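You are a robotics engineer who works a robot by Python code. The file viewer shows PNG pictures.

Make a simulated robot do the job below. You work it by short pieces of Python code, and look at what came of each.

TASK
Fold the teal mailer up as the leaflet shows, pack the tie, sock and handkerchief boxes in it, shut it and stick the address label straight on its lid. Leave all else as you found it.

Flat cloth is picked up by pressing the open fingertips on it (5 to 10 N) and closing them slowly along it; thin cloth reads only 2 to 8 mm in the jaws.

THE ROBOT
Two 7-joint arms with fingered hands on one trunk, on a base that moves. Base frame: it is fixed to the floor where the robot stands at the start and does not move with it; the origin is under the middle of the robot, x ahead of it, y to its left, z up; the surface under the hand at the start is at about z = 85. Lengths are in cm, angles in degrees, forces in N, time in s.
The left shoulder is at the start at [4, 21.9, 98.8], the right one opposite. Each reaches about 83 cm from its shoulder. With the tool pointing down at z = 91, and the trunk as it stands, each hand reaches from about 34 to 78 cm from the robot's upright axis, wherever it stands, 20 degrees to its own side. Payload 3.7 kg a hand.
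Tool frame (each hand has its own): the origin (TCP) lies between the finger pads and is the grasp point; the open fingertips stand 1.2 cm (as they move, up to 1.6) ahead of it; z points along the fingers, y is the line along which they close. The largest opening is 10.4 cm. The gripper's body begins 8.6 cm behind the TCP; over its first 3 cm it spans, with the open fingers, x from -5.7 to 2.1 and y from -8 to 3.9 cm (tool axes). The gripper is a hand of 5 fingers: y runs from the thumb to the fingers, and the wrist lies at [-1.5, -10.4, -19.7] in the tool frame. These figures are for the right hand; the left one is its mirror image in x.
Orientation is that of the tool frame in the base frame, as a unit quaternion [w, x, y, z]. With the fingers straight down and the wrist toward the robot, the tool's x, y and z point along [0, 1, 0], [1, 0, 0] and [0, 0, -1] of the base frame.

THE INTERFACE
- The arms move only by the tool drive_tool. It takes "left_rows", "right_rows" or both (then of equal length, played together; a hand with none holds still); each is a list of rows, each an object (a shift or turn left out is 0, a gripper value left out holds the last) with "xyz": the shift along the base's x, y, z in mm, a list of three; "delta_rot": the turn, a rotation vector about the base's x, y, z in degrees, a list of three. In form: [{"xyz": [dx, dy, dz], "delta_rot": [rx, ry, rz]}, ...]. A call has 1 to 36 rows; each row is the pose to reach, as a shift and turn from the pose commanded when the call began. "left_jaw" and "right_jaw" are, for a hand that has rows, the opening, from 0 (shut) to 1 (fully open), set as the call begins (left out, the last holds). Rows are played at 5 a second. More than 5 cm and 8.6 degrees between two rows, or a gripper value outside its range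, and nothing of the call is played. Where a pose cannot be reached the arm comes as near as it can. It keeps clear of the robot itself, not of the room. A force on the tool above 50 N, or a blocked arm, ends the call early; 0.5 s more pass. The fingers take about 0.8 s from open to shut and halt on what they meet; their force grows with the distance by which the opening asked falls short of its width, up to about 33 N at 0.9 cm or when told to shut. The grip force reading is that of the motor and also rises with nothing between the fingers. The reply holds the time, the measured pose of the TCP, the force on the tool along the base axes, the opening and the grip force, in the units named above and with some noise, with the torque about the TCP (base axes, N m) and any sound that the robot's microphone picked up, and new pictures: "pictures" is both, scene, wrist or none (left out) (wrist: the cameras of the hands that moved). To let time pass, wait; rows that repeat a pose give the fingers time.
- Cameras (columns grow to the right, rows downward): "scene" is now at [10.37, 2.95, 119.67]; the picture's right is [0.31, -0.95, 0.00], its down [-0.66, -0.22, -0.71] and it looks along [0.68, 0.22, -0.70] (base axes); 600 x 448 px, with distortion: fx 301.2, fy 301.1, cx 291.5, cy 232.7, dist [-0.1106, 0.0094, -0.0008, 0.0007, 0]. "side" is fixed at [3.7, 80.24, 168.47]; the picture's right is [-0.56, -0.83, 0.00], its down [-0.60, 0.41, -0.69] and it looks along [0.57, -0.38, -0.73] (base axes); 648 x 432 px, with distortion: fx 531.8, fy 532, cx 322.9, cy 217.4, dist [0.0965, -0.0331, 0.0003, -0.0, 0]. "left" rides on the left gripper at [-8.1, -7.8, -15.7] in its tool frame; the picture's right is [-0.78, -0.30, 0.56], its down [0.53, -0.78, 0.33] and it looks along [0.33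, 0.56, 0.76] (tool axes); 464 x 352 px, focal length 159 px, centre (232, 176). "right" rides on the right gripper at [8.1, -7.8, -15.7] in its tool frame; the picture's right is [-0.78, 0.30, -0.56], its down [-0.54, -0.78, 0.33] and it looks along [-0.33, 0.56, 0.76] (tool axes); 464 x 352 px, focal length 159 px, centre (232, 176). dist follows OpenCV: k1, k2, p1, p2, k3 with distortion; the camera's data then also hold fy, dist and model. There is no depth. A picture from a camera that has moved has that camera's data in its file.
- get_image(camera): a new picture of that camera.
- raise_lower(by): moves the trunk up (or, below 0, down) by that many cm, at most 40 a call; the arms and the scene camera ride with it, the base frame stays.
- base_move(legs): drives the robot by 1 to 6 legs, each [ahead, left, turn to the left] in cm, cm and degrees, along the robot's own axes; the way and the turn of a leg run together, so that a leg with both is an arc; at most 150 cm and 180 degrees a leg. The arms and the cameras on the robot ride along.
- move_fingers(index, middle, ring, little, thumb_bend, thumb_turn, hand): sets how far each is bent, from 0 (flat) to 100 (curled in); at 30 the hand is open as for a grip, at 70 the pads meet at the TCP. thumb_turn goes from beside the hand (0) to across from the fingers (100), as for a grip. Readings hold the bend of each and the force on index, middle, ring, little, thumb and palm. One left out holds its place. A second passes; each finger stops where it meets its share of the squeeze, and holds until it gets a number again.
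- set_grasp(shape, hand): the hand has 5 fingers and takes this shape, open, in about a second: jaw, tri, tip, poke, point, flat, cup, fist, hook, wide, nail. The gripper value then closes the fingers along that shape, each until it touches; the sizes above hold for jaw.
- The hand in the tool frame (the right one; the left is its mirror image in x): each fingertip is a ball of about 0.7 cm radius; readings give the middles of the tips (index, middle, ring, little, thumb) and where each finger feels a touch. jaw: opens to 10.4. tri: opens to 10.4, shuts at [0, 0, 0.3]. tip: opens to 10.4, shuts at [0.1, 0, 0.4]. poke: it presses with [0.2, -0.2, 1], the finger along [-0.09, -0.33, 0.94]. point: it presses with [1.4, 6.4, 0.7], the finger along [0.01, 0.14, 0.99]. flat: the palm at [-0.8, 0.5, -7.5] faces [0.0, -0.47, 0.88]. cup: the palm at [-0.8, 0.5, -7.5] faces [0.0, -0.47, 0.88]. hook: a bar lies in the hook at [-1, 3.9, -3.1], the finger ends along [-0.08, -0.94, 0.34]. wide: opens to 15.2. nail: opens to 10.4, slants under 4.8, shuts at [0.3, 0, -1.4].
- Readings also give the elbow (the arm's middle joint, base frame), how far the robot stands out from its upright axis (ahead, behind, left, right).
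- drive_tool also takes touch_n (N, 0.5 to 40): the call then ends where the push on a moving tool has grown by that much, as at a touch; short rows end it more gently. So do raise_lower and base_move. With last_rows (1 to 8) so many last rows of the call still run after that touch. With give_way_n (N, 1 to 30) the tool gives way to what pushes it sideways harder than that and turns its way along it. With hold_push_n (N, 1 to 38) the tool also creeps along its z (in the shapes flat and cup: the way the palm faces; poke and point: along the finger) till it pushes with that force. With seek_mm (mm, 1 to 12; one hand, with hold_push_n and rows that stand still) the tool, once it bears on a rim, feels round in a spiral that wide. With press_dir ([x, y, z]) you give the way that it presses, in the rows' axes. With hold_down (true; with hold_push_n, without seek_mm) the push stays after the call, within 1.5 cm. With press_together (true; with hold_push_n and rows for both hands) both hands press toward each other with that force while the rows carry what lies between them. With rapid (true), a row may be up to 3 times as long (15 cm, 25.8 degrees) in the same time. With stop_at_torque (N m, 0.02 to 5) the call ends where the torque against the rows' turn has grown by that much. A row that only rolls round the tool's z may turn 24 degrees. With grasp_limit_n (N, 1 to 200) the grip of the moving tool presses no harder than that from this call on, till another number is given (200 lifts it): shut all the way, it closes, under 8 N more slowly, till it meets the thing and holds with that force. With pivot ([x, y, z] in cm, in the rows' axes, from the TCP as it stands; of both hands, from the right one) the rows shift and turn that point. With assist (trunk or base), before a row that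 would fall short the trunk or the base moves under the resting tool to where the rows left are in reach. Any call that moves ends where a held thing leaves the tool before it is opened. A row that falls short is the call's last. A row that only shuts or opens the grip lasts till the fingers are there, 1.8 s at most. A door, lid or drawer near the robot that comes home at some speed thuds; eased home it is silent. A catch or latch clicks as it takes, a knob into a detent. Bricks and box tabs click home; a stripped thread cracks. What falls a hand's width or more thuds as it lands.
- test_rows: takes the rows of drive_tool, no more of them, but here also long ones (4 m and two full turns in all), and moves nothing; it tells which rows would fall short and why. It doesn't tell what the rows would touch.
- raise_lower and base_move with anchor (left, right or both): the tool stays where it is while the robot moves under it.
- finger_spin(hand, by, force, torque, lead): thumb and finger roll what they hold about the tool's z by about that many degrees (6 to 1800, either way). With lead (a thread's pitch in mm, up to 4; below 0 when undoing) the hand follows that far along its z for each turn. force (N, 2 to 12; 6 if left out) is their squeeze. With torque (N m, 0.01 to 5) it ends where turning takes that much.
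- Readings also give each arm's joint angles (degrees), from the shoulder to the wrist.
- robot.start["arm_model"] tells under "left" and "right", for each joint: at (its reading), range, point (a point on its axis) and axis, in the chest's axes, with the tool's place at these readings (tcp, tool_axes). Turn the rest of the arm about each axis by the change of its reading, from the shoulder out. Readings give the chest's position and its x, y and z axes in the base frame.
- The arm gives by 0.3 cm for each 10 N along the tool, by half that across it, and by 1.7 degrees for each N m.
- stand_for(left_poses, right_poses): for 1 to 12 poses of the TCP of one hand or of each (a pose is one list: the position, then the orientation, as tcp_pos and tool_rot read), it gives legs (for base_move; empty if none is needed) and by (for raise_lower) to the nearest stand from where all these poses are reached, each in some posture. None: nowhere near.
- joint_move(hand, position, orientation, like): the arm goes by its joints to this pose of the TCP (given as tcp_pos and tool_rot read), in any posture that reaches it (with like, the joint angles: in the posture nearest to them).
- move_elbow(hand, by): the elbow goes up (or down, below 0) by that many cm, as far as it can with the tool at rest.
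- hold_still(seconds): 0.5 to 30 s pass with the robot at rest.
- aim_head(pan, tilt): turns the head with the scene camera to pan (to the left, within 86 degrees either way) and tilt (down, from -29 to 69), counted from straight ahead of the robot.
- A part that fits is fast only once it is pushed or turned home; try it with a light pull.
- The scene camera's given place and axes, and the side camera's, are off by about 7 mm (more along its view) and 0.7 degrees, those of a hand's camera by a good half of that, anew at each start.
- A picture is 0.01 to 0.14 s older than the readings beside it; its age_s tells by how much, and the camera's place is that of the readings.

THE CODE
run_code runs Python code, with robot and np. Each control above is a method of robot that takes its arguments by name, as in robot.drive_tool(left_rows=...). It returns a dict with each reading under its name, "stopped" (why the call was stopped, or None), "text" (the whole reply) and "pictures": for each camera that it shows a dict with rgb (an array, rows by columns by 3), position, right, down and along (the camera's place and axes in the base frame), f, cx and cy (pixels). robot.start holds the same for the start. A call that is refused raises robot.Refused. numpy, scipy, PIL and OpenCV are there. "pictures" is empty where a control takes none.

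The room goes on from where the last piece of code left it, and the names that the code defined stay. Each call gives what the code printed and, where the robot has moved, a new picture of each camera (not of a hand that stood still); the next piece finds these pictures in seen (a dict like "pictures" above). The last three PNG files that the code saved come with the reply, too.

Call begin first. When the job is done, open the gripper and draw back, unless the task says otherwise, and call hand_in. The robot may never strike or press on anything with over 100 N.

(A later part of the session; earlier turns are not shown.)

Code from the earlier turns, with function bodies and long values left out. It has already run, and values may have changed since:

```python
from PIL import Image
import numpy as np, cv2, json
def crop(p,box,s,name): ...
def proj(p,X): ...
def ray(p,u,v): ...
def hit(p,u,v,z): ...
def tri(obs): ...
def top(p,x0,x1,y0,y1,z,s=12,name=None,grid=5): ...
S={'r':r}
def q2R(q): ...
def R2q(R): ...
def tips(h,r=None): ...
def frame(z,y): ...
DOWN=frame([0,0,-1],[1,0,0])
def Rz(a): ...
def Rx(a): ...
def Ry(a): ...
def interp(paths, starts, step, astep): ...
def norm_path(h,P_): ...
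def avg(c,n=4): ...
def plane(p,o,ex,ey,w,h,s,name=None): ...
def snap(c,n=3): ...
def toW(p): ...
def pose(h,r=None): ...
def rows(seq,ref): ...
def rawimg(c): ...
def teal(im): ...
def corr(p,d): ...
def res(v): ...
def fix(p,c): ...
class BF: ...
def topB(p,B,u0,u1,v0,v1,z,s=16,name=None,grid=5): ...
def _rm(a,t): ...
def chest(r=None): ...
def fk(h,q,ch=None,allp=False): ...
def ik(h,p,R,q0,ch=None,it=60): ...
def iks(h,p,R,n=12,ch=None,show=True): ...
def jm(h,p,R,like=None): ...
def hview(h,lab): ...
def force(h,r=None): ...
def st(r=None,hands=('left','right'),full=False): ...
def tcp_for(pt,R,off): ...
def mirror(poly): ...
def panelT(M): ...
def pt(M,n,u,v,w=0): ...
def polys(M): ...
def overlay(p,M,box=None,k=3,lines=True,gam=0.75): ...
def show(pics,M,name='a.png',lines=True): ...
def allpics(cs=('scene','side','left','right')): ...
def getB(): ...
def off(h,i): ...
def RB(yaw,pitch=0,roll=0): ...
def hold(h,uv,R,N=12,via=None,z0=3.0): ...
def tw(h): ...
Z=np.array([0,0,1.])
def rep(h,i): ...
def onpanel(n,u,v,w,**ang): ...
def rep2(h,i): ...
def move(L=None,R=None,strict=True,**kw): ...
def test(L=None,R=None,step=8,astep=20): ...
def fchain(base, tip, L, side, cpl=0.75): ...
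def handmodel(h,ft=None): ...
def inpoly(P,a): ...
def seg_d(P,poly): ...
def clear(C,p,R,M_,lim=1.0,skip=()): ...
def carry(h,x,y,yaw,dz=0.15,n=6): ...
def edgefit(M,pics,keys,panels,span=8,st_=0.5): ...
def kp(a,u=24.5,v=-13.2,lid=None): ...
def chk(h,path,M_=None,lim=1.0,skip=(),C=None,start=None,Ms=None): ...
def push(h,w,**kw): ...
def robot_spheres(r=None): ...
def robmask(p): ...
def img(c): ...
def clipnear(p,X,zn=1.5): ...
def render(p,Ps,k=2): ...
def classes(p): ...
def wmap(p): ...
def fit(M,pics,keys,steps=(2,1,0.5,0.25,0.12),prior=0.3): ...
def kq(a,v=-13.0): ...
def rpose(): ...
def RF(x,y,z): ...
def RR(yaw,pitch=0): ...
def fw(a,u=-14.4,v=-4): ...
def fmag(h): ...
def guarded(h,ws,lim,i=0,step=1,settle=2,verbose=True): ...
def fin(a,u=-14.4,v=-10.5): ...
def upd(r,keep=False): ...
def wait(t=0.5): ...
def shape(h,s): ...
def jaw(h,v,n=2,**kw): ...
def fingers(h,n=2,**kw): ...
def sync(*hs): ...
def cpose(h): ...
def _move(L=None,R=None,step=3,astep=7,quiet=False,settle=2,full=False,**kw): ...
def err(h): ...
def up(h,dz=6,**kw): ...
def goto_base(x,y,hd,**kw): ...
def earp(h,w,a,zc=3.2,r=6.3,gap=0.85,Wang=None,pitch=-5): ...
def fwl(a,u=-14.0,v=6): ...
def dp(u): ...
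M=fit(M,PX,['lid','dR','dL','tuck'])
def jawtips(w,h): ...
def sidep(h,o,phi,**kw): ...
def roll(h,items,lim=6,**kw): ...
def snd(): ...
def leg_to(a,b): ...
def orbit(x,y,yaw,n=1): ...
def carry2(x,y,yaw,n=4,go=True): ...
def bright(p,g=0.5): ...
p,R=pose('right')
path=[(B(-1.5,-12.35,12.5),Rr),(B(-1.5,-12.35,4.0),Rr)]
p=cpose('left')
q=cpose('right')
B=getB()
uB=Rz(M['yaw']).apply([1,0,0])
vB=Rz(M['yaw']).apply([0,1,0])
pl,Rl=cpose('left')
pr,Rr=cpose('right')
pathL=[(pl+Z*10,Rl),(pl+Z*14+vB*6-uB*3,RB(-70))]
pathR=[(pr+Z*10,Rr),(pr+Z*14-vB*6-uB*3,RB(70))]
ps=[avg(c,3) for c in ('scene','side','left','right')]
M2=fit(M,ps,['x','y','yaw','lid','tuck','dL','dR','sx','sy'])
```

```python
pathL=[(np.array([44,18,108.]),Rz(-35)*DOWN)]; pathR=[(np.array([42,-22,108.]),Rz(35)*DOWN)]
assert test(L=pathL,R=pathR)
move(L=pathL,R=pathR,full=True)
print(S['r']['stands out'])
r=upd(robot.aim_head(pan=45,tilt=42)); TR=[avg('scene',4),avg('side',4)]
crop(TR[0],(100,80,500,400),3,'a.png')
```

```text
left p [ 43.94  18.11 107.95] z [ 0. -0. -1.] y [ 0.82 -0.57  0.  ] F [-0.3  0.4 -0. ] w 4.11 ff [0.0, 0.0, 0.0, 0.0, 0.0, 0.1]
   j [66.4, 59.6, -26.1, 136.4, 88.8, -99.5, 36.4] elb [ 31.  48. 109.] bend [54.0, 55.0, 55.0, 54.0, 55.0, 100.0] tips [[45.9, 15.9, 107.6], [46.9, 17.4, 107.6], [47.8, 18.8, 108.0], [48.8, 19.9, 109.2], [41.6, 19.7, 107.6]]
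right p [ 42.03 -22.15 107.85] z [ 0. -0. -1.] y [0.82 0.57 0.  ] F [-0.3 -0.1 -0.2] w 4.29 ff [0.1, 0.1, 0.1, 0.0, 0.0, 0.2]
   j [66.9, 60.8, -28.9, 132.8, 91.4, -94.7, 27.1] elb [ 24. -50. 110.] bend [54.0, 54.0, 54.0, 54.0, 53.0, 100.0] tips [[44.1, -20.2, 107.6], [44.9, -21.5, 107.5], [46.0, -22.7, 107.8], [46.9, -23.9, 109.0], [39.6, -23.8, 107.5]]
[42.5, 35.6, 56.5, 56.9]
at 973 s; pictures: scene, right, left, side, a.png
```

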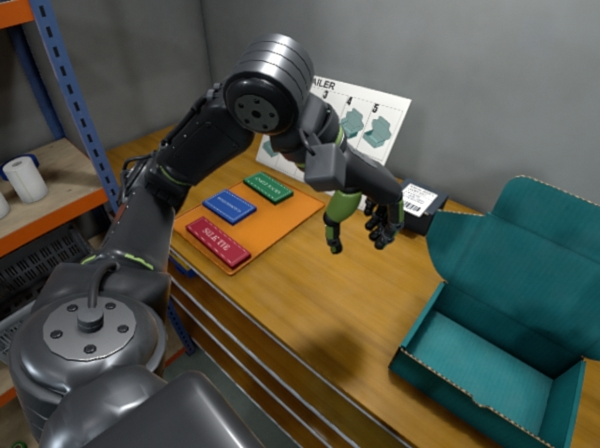

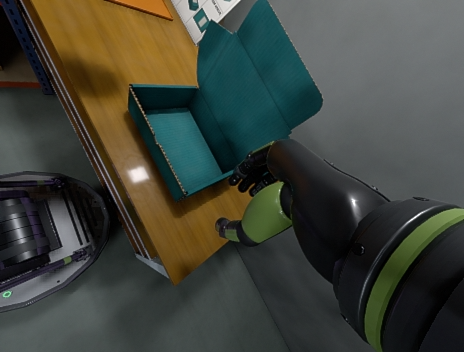

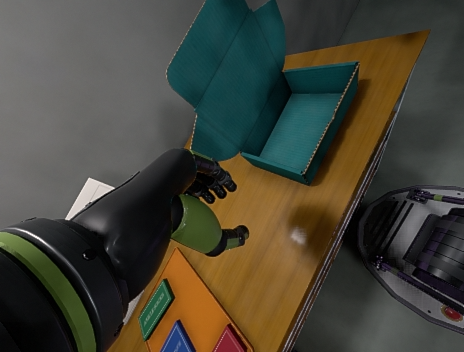

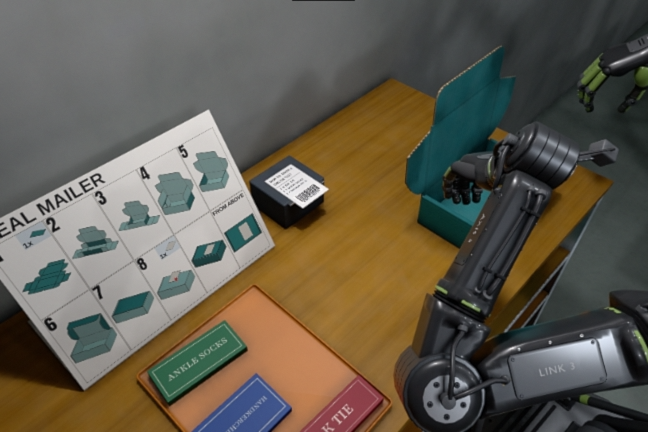

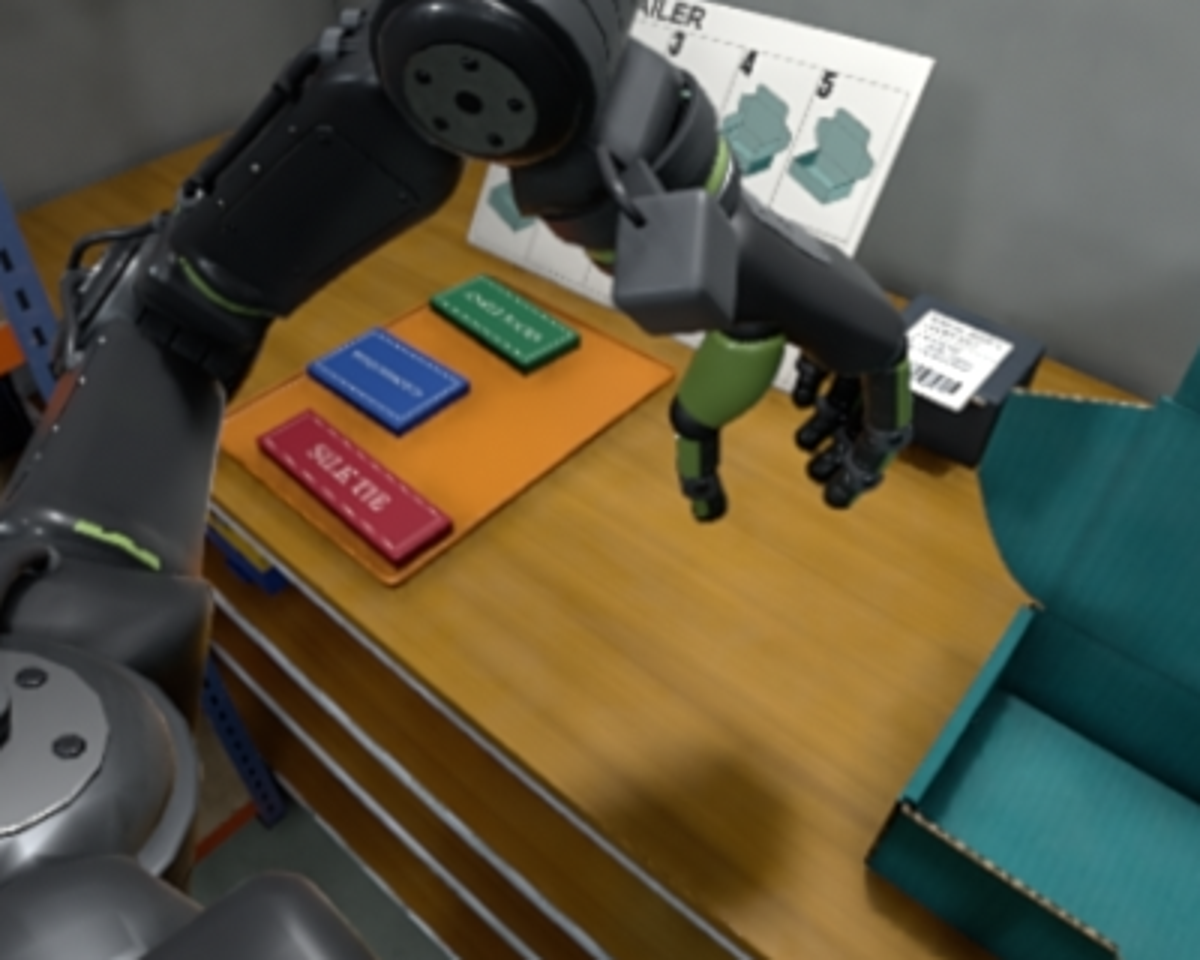

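```python
TR.append(avg('left',3))
goto_base(7.0,17.0,0); sync('left'); sync('right')
r=upd(robot.aim_head(pan=45,tilt=45)); TR+= [avg('scene',4),avg('left',3)]
print(S['r']['stands out'])
Image.fromarray(np.hstack([cv2.resize(TR[0]['rgb'][:,:300],None,fx=2.3,fy=2.3,interpolation=cv2.INTER_CUBIC),cv2.resize(TR[3]['rgb'][:,:300],None,fx=2.3,fy=2.3,interpolation=cv2.INTER_CUBIC)])).save('a.png')
```

```text
base [ 7.1 16.8 -0.2] None chest z 114.35
[42.4, 35.6, 56.5, 56.8]
at 978 s; pictures: scene, right, left, side, a.png
```

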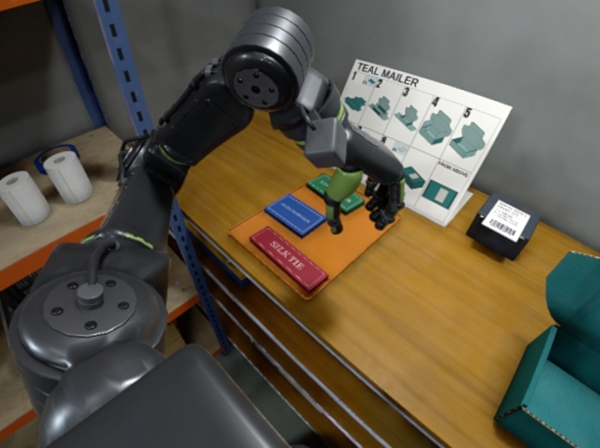

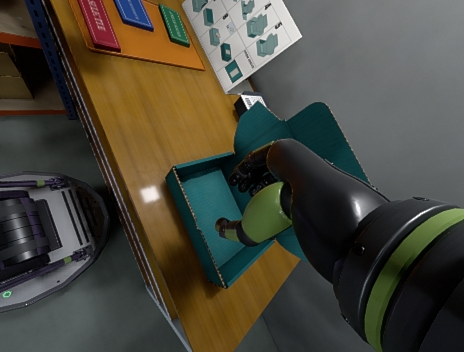

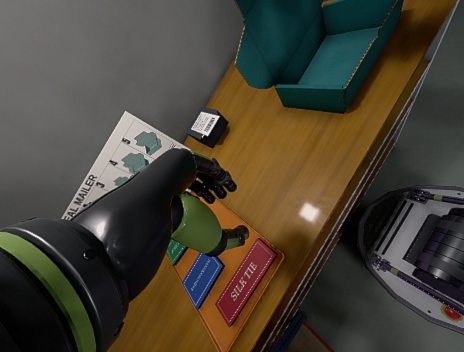

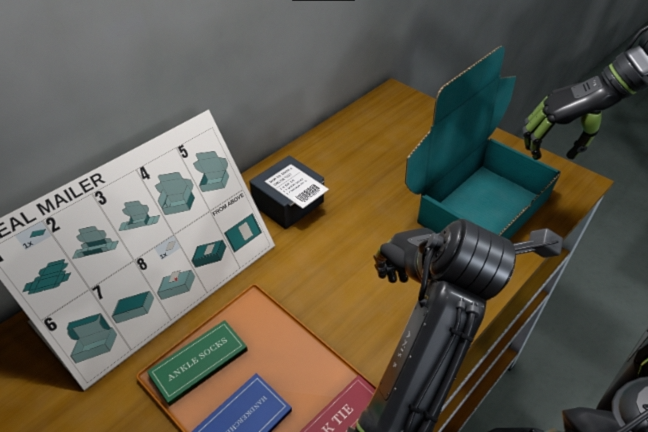

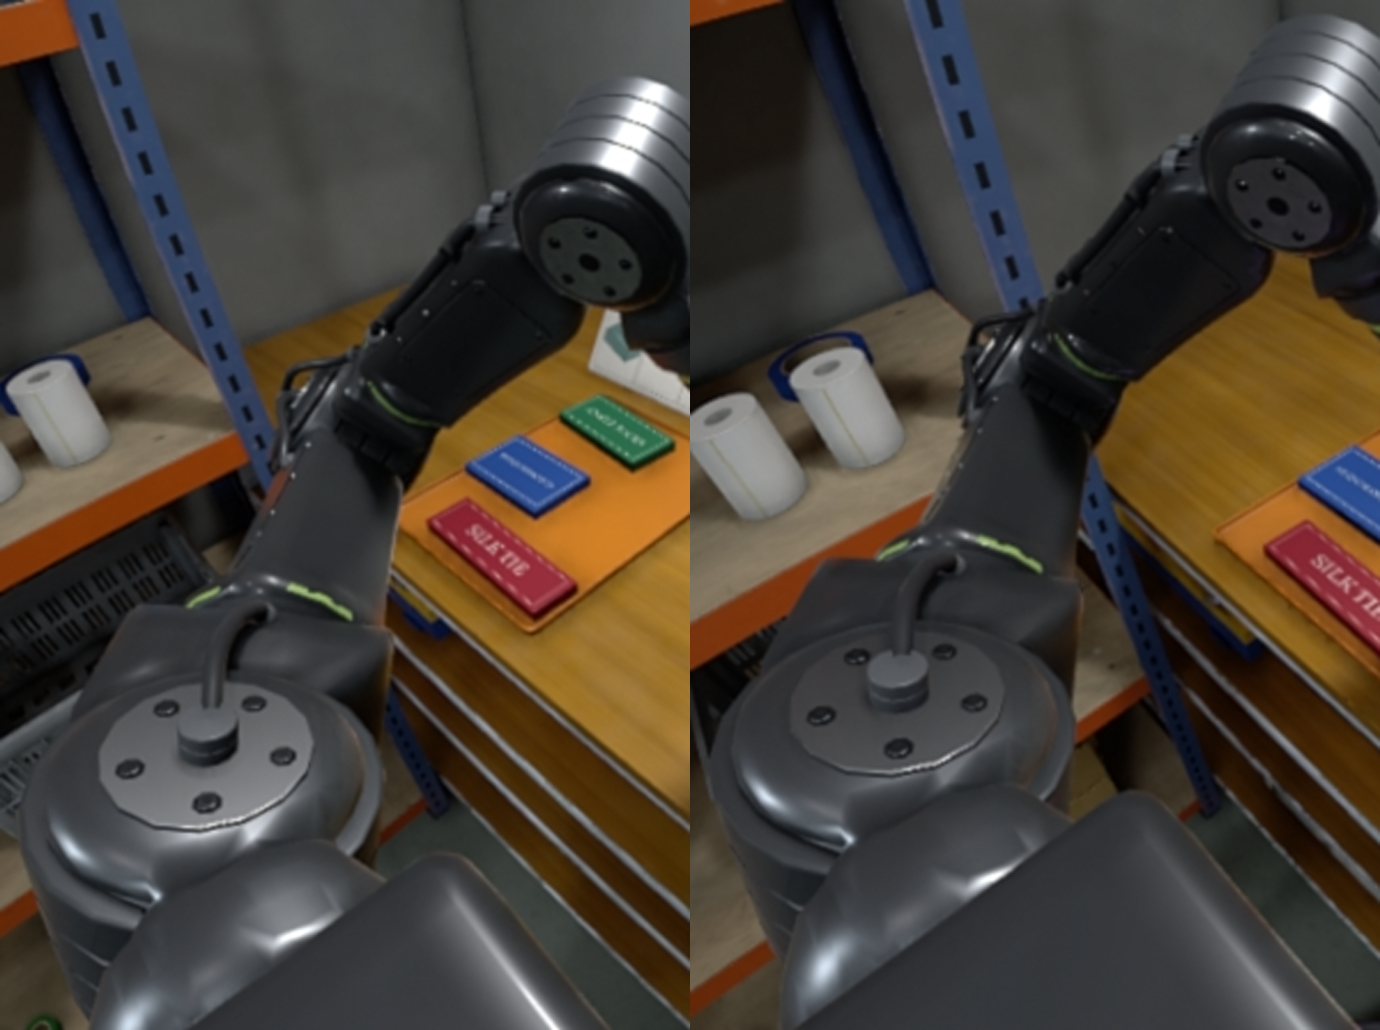

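```python
print('post',hit(TR[0],438/2.3,815/2.3,0),hit(TR[3],520/2.3,815/2.3,0))
TR.append(avg('right',3))
def cmask(p,col):
    a=p['rgb'].astype(np.float32)+2; r,g,b=a[...,0],a[...,1],a[...,2]
    if col=='red': m=(r>1.7*g)&(b>0.95*g)&(r>45)
    if col=='blue': m=(b>1.45*g)&(b>1.8*r)&(b>40)
    if col=='green': m=(g>1.5*r)&(g>1.25*b)&(g>22)
    return m
def cub(I):
    Rr=Rz(I['yaw']); return np.array([Rr.apply([sx*I['W']/2,sy*I['L']/2,0])+[I['x'],I['y'],z] for z in (I['z0'],I['z1']) for sx,sy in ((-1,-1),(1,-1),(1,1),(-1,1))])
def drawcub(p,Is,s=4,pad=12):
    uv=np.vstack([proj(p,cub(I)) for I in Is]); H,W_=p['rgb'].shape[:2]
    x0,y0=np.clip(uv.min(0)-pad,0,None).astype(int); x1,y1=np.minimum(uv.max(0)+pad,[W_,H]).astype(int)
    s=min(690/(x1-x0),620/(y1-y0)); im=cv2.resize(np.ascontiguousarray(p['rgb'][y0:y1,x0:x1]),None,fx=s,fy=s,interpolation=cv2.INTER_CUBIC)
    for I in Is:
        q=((proj(p,cub(I))-[x0,y0]+0.5)*s).astype(int)
        for a,b in [(0,1),(1,2),(2,3),(3,0),(4,5),(5,6),(6,7),(7,4),(0,4),(1,5),(2,6),(3,7)]: cv2.line(im,tuple(map(int,q[a])),tuple(map(int,q[b])),(255,255,0),1)
    return im
def grid(ims,name='a.png'):
    hs=[max(i.shape[0] for i in ims[j:j+2]) for j in range(0,len(ims),2)]; out=np.zeros((sum(hs),1400,3),np.uint8)
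    for j,im in enumerate(ims):
        y=sum(hs[:j//2]); x=700*(j%2); out[y:y+im.shape[0],x:x+min(700,im.shape[1])]=im[:,:700]
    Image.fromarray(out).save(name)
def fitcub(I,col,pics,keys=('x','y','yaw','L','W','z1')):
    D=[]
    for p in pics:
        uv=proj(p,cub(I)); H,W_=p['rgb'].shape[:2]
        x0,y0=np.clip(uv.min(0)-14,0,None).astype(int); x1,y1=np.minimum(uv.max(0)+14,[W_,H]).astype(int)
        up_={'rgb':cv2.resize(np.ascontiguousarray(p['rgb'][y0:y1,x0:x1]),None,fx=4,fy=4,interpolation=cv2.INTER_LINEAR)}
        m=cv2.morphologyEx(cmask(up_,col).astype(np.uint8),cv2.MORPH_OPEN,np.ones((3,3)))
        m=cv2.morphologyEx(m,cv2.MORPH_CLOSE,np.ones((25,25)))
        n,lab,stt,_=cv2.connectedComponentsWithStats(m); k=1+np.argmax(stt[1:,4]); pts=np.argwhere(lab==k)[:,::-1]
        mm=np.zeros_like(m); cv2.fillConvexPoly(mm,cv2.convexHull(pts.astype(np.int32)),1); D.append((p,x0,y0,1.0-2*mm))
    def cost(I):
        c=0
        for p,x0,y0,w in D:
            q=((proj(p,cub(I))-[x0,y0]+0.5)*4-0.5); mm=np.zeros(w.shape,np.uint8); cv2.fillConvexPoly(mm,cv2.convexHull((q*16).astype(np.int32)),1,shift=4); c+=(w*mm).sum()
        return c
    from scipy.optimize import minimize
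    sc=np.array([3 if k=='yaw' else 1 for k in keys]); x=np.array([I[k] for k in keys])/sc
    for it in range(3):
        r=minimize(lambda x:cost({**I,**dict(zip(keys,x*sc))}),x,method='Nelder-Mead',options=dict(initial_simplex=np.vstack([x,x+np.eye(len(x))*0.8/(it+1)]),xatol=0.02,fatol=1)); x=r.x
    J={**I,**dict(zip(keys,map(float,x*sc)))}; print(col,{k:round(v,2) for k,v in J.items()}); return J
IT={'red':dict(x=43.5,y=54,yaw=0,L=19,W=6,z0=85.4,z1=87.6),'blue':dict(x=54,y=62,yaw=0,L=12.5,W=8.5,z0=85.4,z1=87.6),'green':dict(x=67,y=61,yaw=0,L=15,W=6.5,z0=85.4,z1=87.6)}
IT['red']=fitcub(IT['red'],'red',[TR[0],TR[3],TR[4]])
IT['blue']=fitcub(IT['blue'],'blue',[TR[0],TR[3],TR[4],TR[1]])
IT['green']=fitcub(IT['green'],'green',[TR[0],TR[1],TR[2],TR[5]])
grid([drawcub(p,list(IT.values())) for p in (TR[0],TR[1],TR[3],TR[4])])
```

```text
post [32.   82.94  0.  ] [32.09 82.83  0.  ]
red {'x': 43.79, 'y': 53.66, 'yaw': -1.97, 'L': 19.25, 'W': 5.46, 'z0': 85.4, 'z1': 85.47}
blue {'x': 54.54, 'y': 61.91, 'yaw': -0.03, 'L': 13.24, 'W': 8.45, 'z0': 85.4, 'z1': 85.54}
green {'x': 67.72, 'y': 60.13, 'yaw': -6.08, 'L': 14.65, 'W': 6.34, 'z0': 85.4, 'z1': 86.43}
at 978 s; pictures: a.png
```

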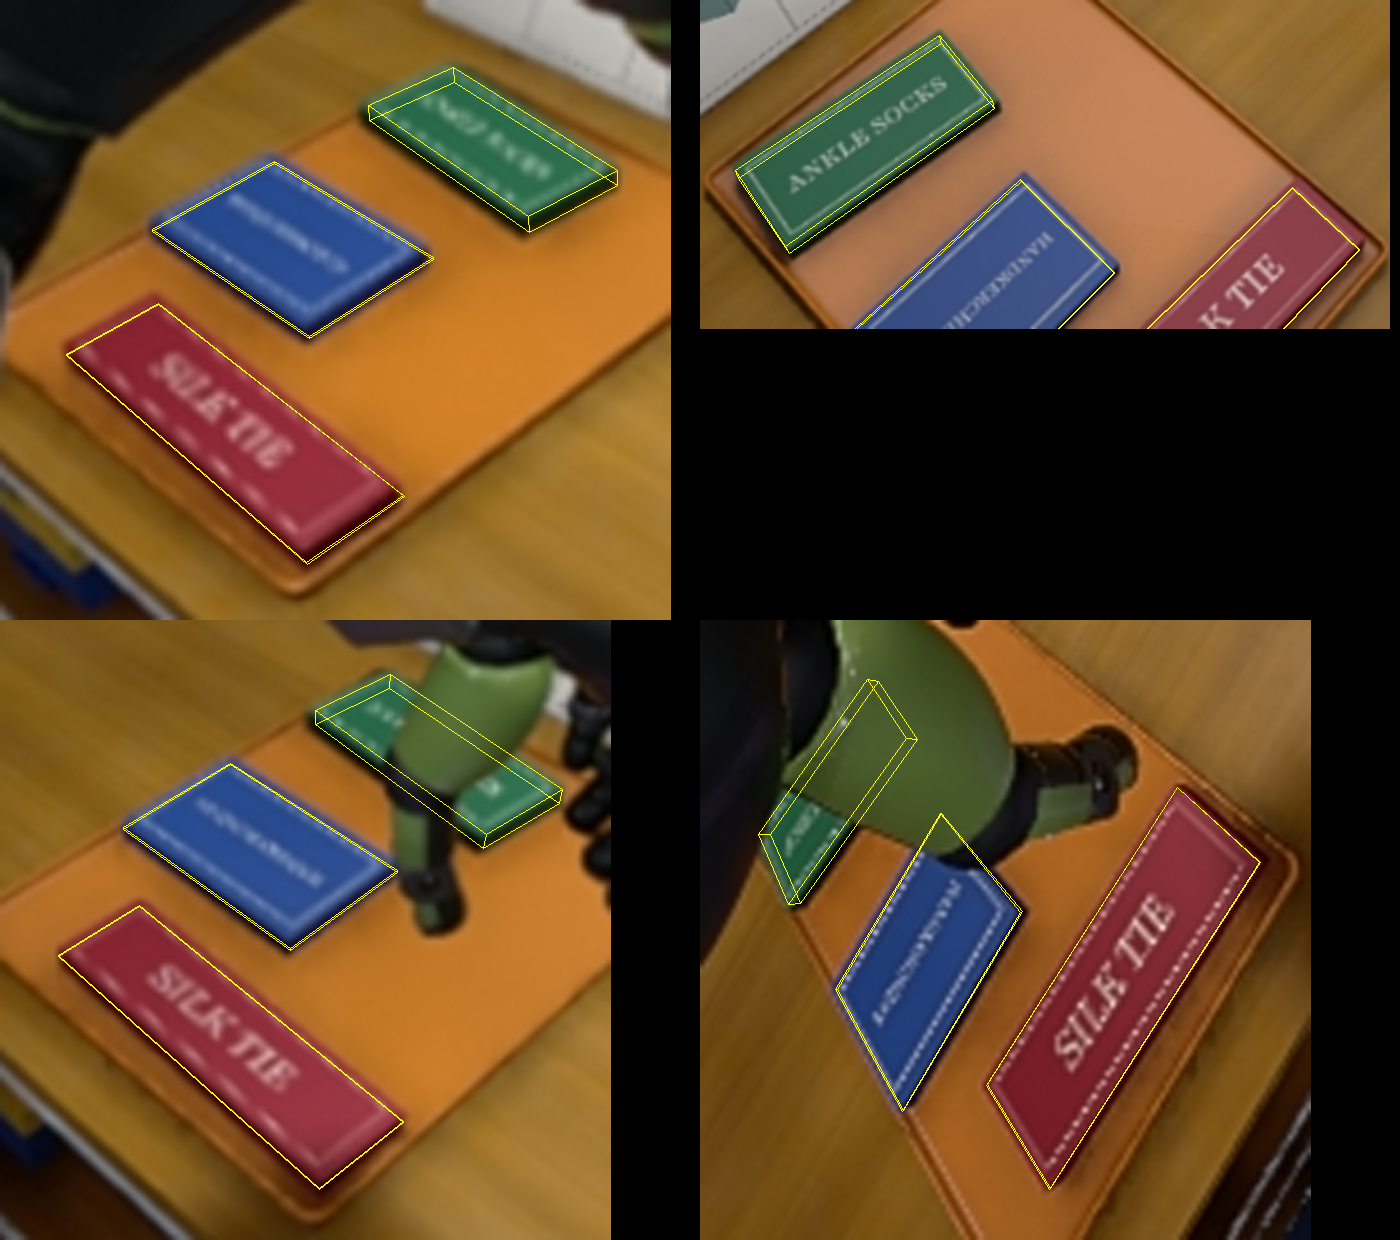

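```python
def zmatch(I,pa,pb,zs=np.arange(85.4,89.5,0.1),ylim=None):
    out=[]
    for z in zs:
        c=np.array([I['x'],I['y'],85.6]); d=c-pa['position']; c=pa['position']+d*(z-pa['position'][2])/d[2]
        y0,y1=c[1]-I['L']/2+0.2,c[1]+I['L']/2-0.2
        if ylim: y1=min(y1,ylim)
        A=top(pa,c[0]-I['W']/2+0.2,c[0]+I['W']/2-0.2,y0,y1,z,8,grid=0).astype(float).min(2); Bq=top(pb,c[0]-I['W']/2+0.2,c[0]+I['W']/2-0.2,y0,y1,z,8,grid=0).astype(float).min(2)
        A=cv2.GaussianBlur(A,(0,0),2)-cv2.GaussianBlur(A,(0,0),8); Bq=cv2.GaussianBlur(Bq,(0,0),2)-cv2.GaussianBlur(Bq,(0,0),8)
        out.append(np.corrcoef(A.ravel(),Bq.ravel())[0,1])
    k=int(np.argmax(out)); return round(zs[k],1),round(out[k],2)
print('red',zmatch(IT['red'],TR[4],TR[3]),zmatch(IT['red'],TR[4],TR[0]),zmatch(IT['red'],TR[3],TR[1],ylim=55))
print('blue',zmatch(IT['blue'],TR[4],TR[3]),zmatch(IT['blue'],TR[3],TR[1],ylim=64),zmatch(IT['blue'],TR[0],TR[1],ylim=64))
print('green',zmatch(IT['green'],TR[0],TR[1]),zmatch(IT['green'],TR[2],TR[1]))
ims=[top(p,36,76,40,74,87.0,17,grid=5) for p in (TR[0],TR[1],TR[3],TR[4])]
grid(ims)
```

```text
red (np.float64(86.8), np.float64(0.9)) (np.float64(87.0), np.float64(0.91)) (np.float64(86.8), np.float64(0.57))
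blue (np.float64(86.4), np.float64(0.87)) (np.float64(86.3), np.float64(0.61)) (np.float64(86.8), np.float64(0.58))
green (np.float64(86.7), np.float64(0.72)) (np.float64(86.8), np.float64(0.87))
at 978 s; pictures: a.png
```

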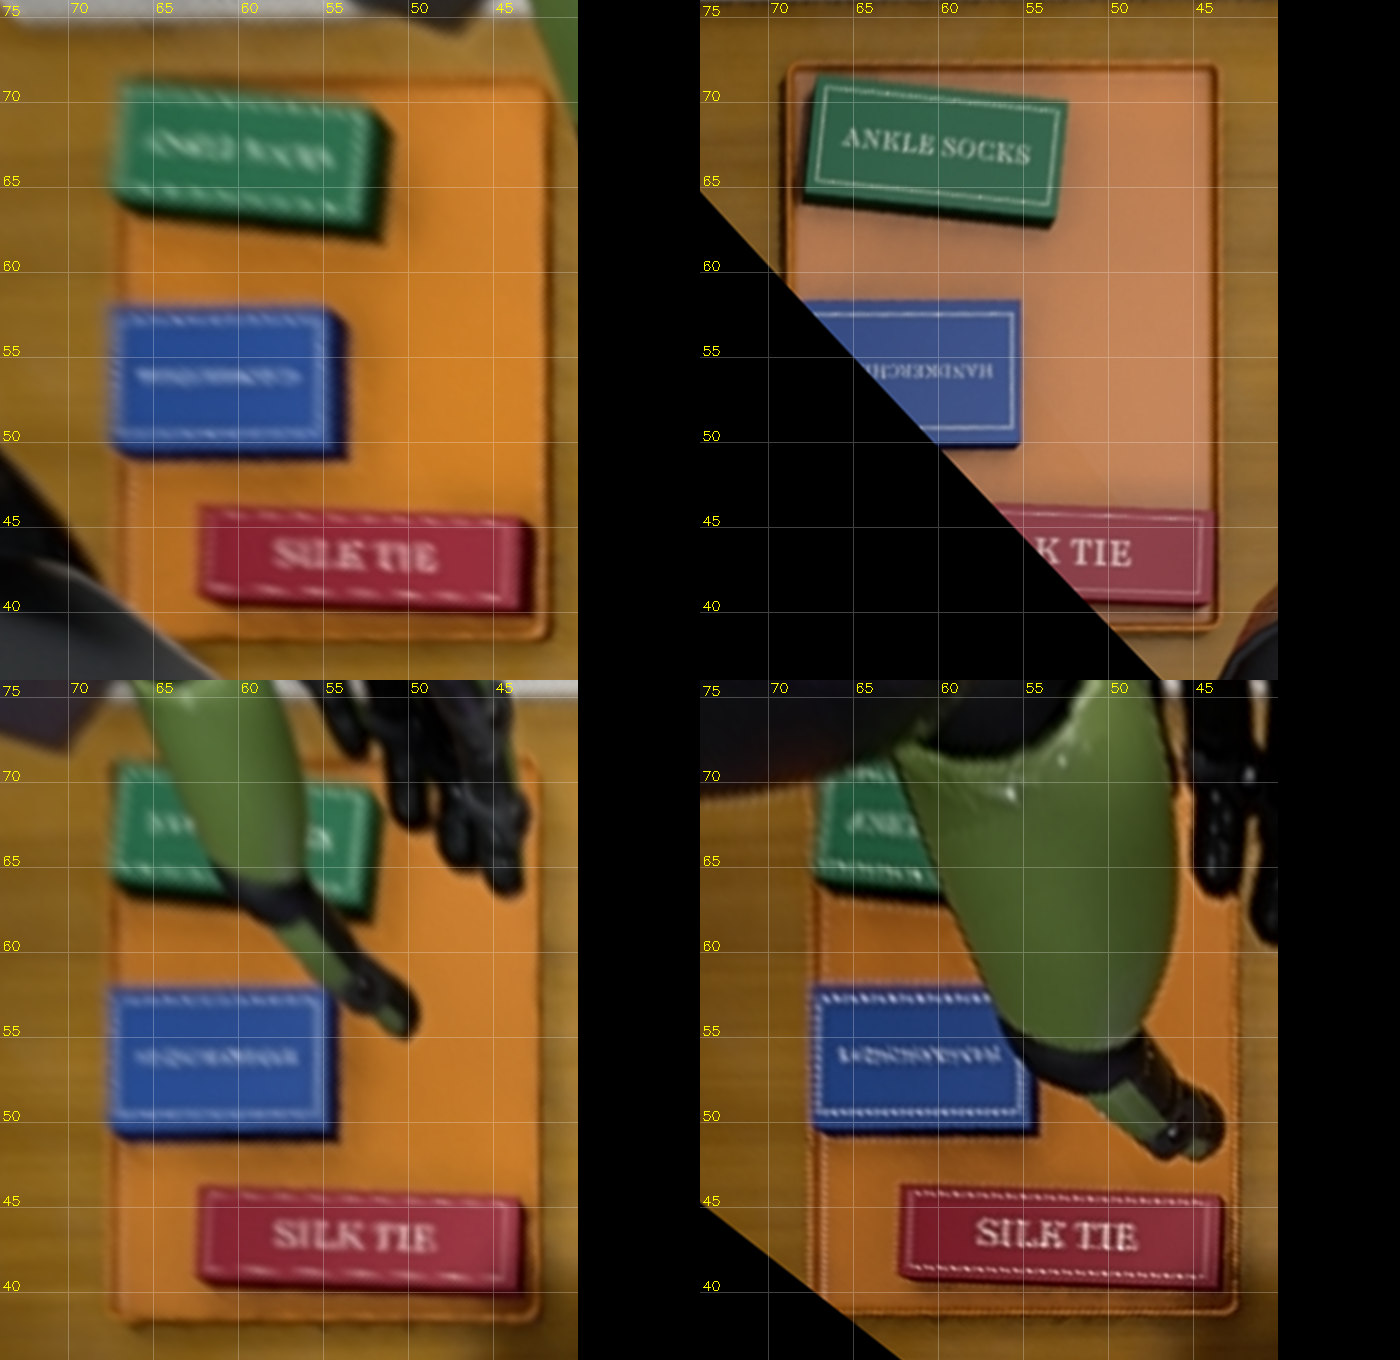

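```python
IT={'red':dict(x=43.4,y=53.1,yaw=-2,L=18.7,W=5.3,z0=85.3,z1=86.9),'blue':dict(x=54.3,y=61.7,yaw=0,L=12.9,W=8.4,z0=85.3,z1=86.5),'green':dict(x=67.4,y=60.2,yaw=-6,L=14.6,W=6.5,z0=85.3,z1=86.8)}
I=IT['blue']; Rg=Rz(I['yaw'])*DOWN
pre=(np.array([I['x'],I['y']-0.3,93.]),Rg)
path=[(np.array([50,50,102.]),Rz(-10)*DOWN),pre]
print(test(L=path+[(np.array([I['x'],I['y'],86.]),Rg)]))
move(L=path[0],left_jaw=1.0,full=True); print(S['r']['stands out'],rpose())
move(L=path[1],full=True); print(S['r']['stands out'])
r=upd(robot.aim_head(pan=40,tilt=42))
ps=[avg('left',3),avg('scene',3),avg('side',3)]
grid([drawcub(p,list(IT.values())) for p in ps])
```

```text
True
left p [ 49.89  50.14 101.79] z [-0.  0. -1.] y [ 0.99 -0.17 -0.  ] F [ 0.5  0.  -0.4] w 9.55 ff [0.0, 0.1, 0.0, 0.0, 0.0, 0.1]
   j [45.3, 75.2, -23.9, 122.1, 74.5, -82.2, 28.6] elb [ 18.  69. 110.] bend [31.0, 30.0, 30.0, 29.0, 34.0, 97.0] tips [[55.4, 48.5, 101.5], [55.9, 50.2, 101.4], [56.3, 51.9, 101.9], [56.3, 53.4, 103.8], [44.1, 51.1, 101.6]]
[50.8, 35.6, 59.9, 56.8] (np.float64(7.086314320359867), np.float64(16.769512495986955), -0.20000000000000107)
left p [54.2  61.28 92.88] z [-0. -0. -1.] y [ 1. -0. -0.] F [0.4 0.1 0.1] w 9.55 ff [0.0, 0.0, 0.1, 0.0, 0.0, 0.0]
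   j [30.0, 80.9, -26.5, 104.3, 71.0, -60.7, 20.9] elb [ 16.  70. 110.] bend [31.0, 30.0, 30.0, 29.0, 34.0, 97.0] tips [[60.0, 60.6, 92.6], [60.1, 62.4, 92.5], [60.2, 64.1, 92.9], [60.0, 65.6, 94.9], [48.3, 61.3, 92.7]]
[54.9, 35.6, 59.7, 56.8]
at 988 s; pictures: scene, left, side, a.png
```

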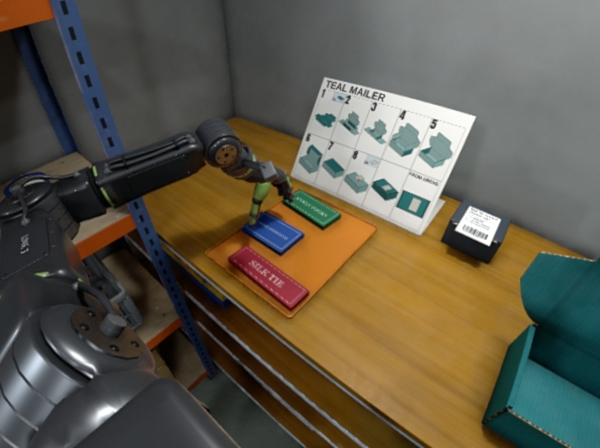

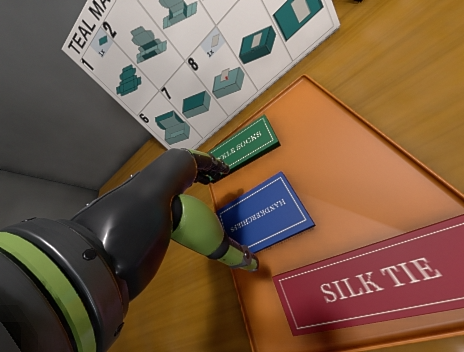

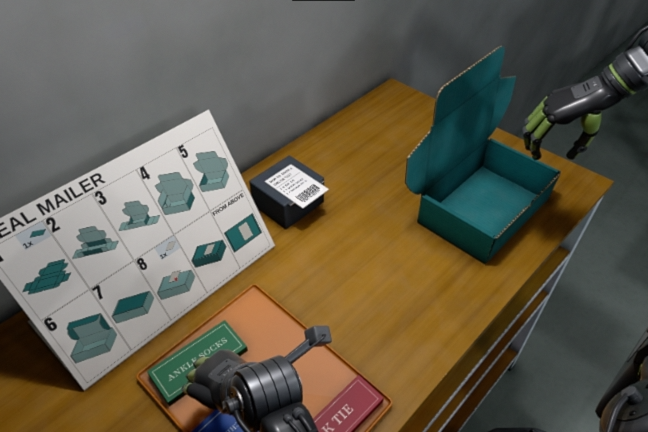

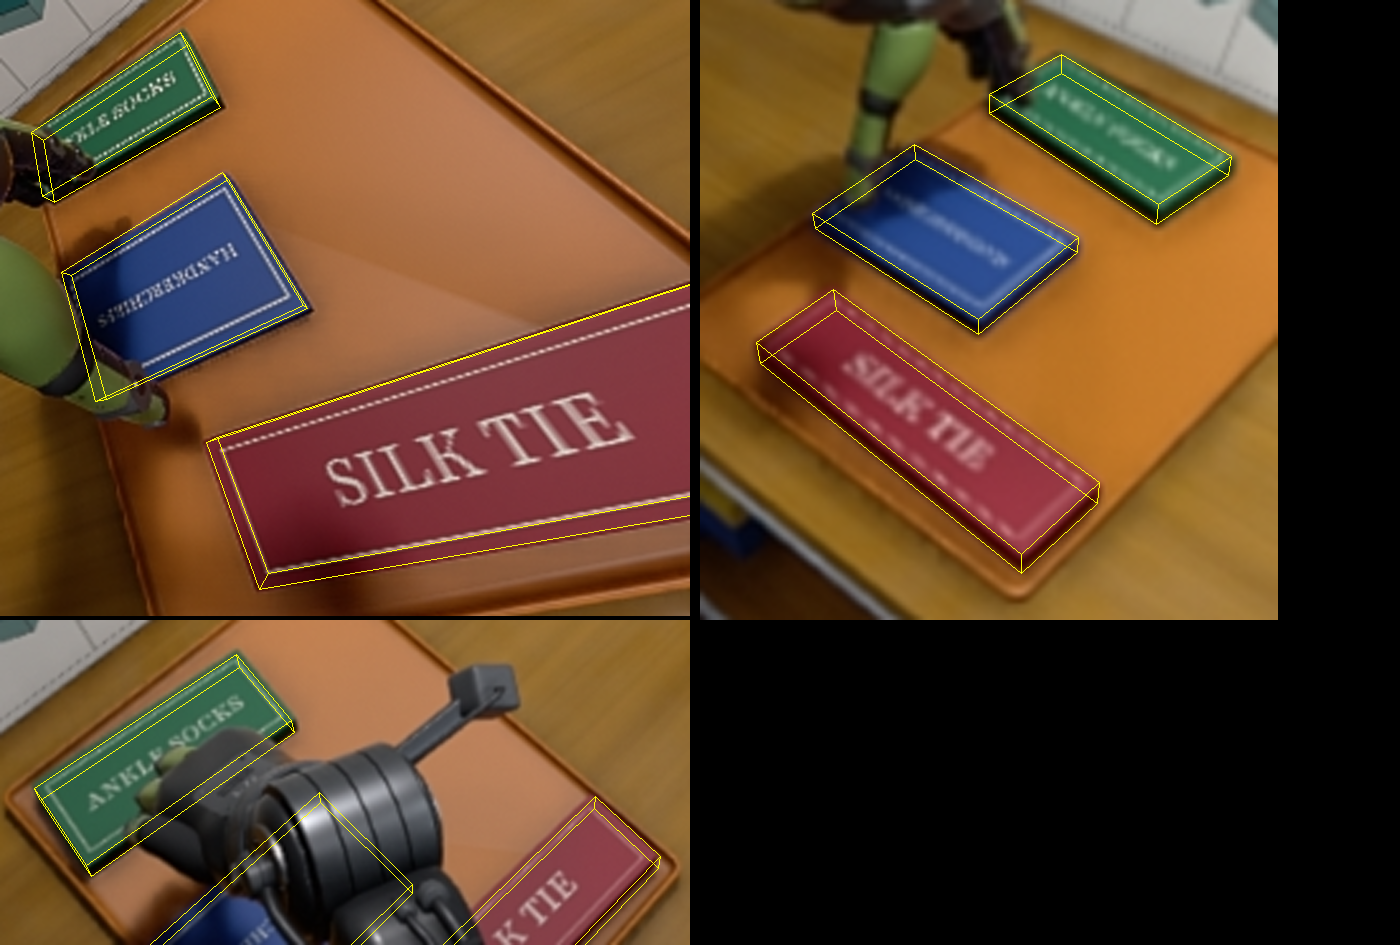

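```python
c=np.array([I['x']+0.05,I['y']-0.25,0])
move(L=(c+Z*88.5,Rg),quiet=True)
move(L=(c+Z*85.9,Rg),step=0.3,touch_n=1.5,settle=0,full=True)
zt=pose('left')[0][2]; print('touch z',zt,'force',force('left'))
sync('left'); move(L=(c+Z*(zt+0.3),Rg),settle=3,full=True)
```

```text
STOPPED: stopped in row 9 (left hand): the force on the tool changed by as much as was asked; the commanded pose now li
left p [54.57 61.63 86.63] z [ 0.  0. -1.] y [ 1. -0.  0.] F [ 0.2 -0.7  0.6] w 9.55 ff [0.1, 0.0, 0.1, 0.0, 0.0, 0.0]
   j [23.4, 78.9, -29.7, 101.9, 65.2, -51.3, 22.3] elb [ 15.  70. 108.] bend [31.0, 30.0, 30.0, 29.0, 34.0, 97.0] tips [[60.3, 61.0, 86.4], [60.5, 62.7, 86.3], [60.5, 64.4, 86.7], [60.3, 65.9, 88.7], [48.7, 61.6, 86.5]]
touch z 86.63 force [ 0.16 -0.65  0.6 ]
left p [54.27 61.43 86.91] z [ 0.  0. -1.] y [ 1. -0.  0.] F [ 0.1 -0.1 -0. ] w 9.55 ff [0.0, 0.0, 0.0, 0.0, 0.0, 0.0]
   j [23.5, 79.2, -29.5, 102.8, 65.2, -51.8, 23.0] elb [ 15.  70. 109.] bend [31.0, 30.0, 30.0, 29.0, 34.0, 97.0] tips [[60.0, 60.8, 86.6], [60.2, 62.5, 86.6], [60.2, 64.2, 87.0], [60.0, 65.7, 89.0], [48.4, 61.4, 86.7]]
at 997 s; pictures: scene, left, side
```

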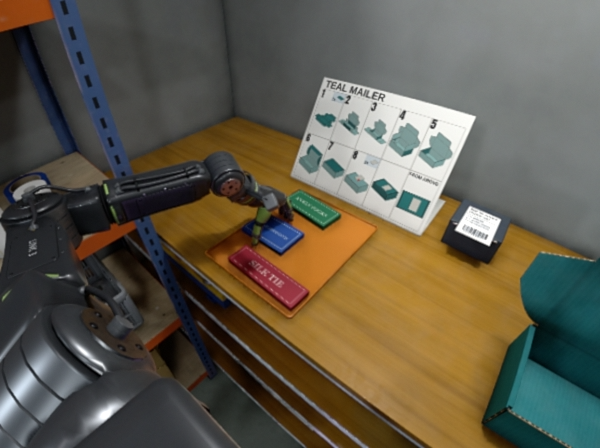

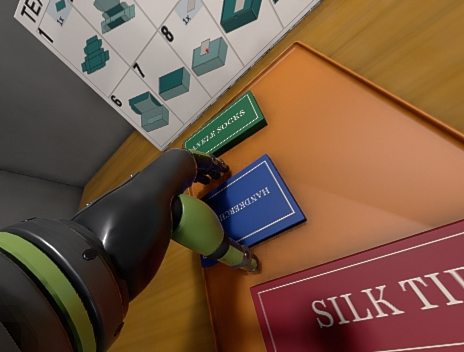

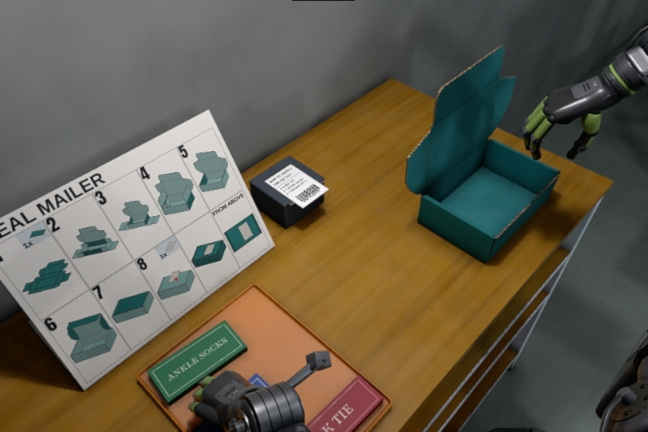

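```python
for z in (86.7,86.6,86.5,86.4,86.3):
    move(L=(c+Z*z,Rg),settle=3,quiet=True); print(z,pose('left')[0],force('left').round(1),S['r']['left_finger forces'])
    if force('left')[2]>1.0: break
zg=z+0.07
move(L=(c+Z*zg,Rg),settle=2,quiet=True)
jaw('left',0.6,5,grasp_limit_n=12); st(hands=('left',),full=True)
```

```text
86.7 [54.25 61.33 86.66] [ 0.4 -0.1  0.1] [0.1, 0.0, 0.1, 0.0, 0.0, 0.0]
86.6 [54.11 61.47 86.51] [-0.2  0.1  0.6] [0.1, 0.6, 0.0, 0.0, 0.0, 0.0]
86.5 [54.11 61.45 86.46] [-0.4 -0.4  1.9] [0.0, 2.4, 0.0, 0.0, 0.1, 0.0]
  > left_touch: [[-0.57, 4.05, 0.44], [0.97, 4.35, 0.68], [2.77, 4.11, 0.04], -, [-0.08, -4.31, 0.34]]
left p [54.14 61.45 86.52] z [ 0.  0. -1.] y [ 1. -0.  0.] F [ 0.1 -0.   1.5] w 7.78 ff [6.1, 4.0, 2.9, 0.0, 11.1, 0.0]
   j [23.1, 79.1, -29.6, 102.4, 65.3, -51.1, 22.8] elb [ 15.  70. 109.] bend [40.0, 40.0, 41.0, 44.0, 40.0, 98.0] tips [[58.7, 60.9, 86.1], [58.8, 62.5, 86.1], [58.7, 64.2, 86.5], [58.5, 65.7, 87.9], [49.3, 61.3, 86.2]]
at 1006 s; pictures: scene, left, side
```

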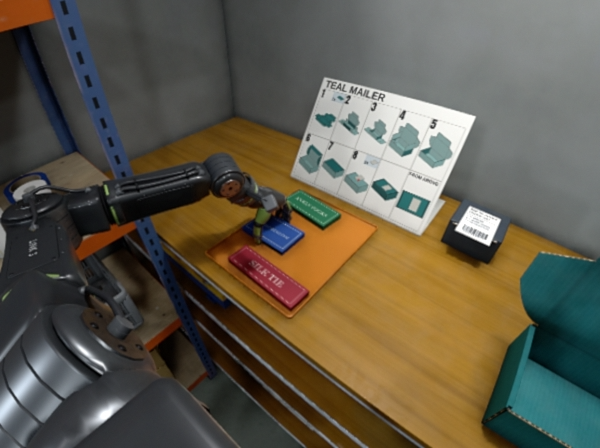

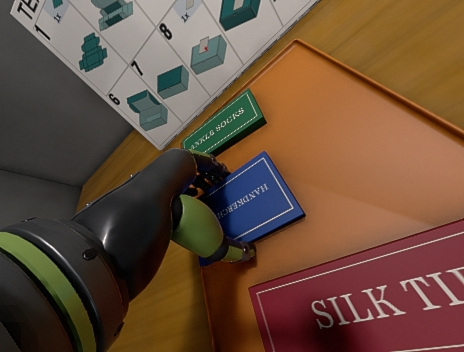

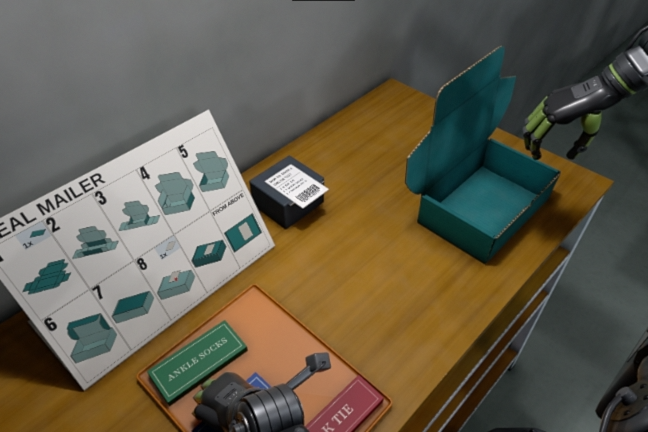

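```python
move(L=(c+Z*89.8,Rg),step=0.8,settle=4,full=True)
print(wait(1.0)['left_mean force'] if True else '')
ps=[avg('left',2),avg('scene',2)]
J={**IT['blue'],'x':54.05,'z0':85.4+3.25,'z1':86.5+3.25}
grid([drawcub(p,[J],pad=30) for p in ps])
```

```text
> left_touch: [[-0.59, 4.08, 0.4], [1.08, 4.09, 0.41], [2.74, 4.13, -0.06], -, [0.05, -4.27, 0.35]]
left p [54.09 61.35 89.74] z [ 0.  0. -1.] y [ 1. -0.  0.] F [-0.2 -0.3 -0.4] w 7.71 ff [5.7, 2.5, 3.3, 0.0, 11.4, 0.0]
   j [26.0, 80.5, -27.8, 103.8, 68.3, -55.6, 22.0] elb [ 15.  70. 110.] bend [40.0, 40.0, 41.0, 44.0, 41.0, 99.0] tips [[58.7, 60.8, 89.3], [58.7, 62.4, 89.3], [58.5, 64.1, 89.7], [58.5, 65.6, 91.1], [49.3, 61.3, 89.5]]
[-0.17, 0.34, -0.46]
at 1009 s; pictures: scene, left, side, a.png
```

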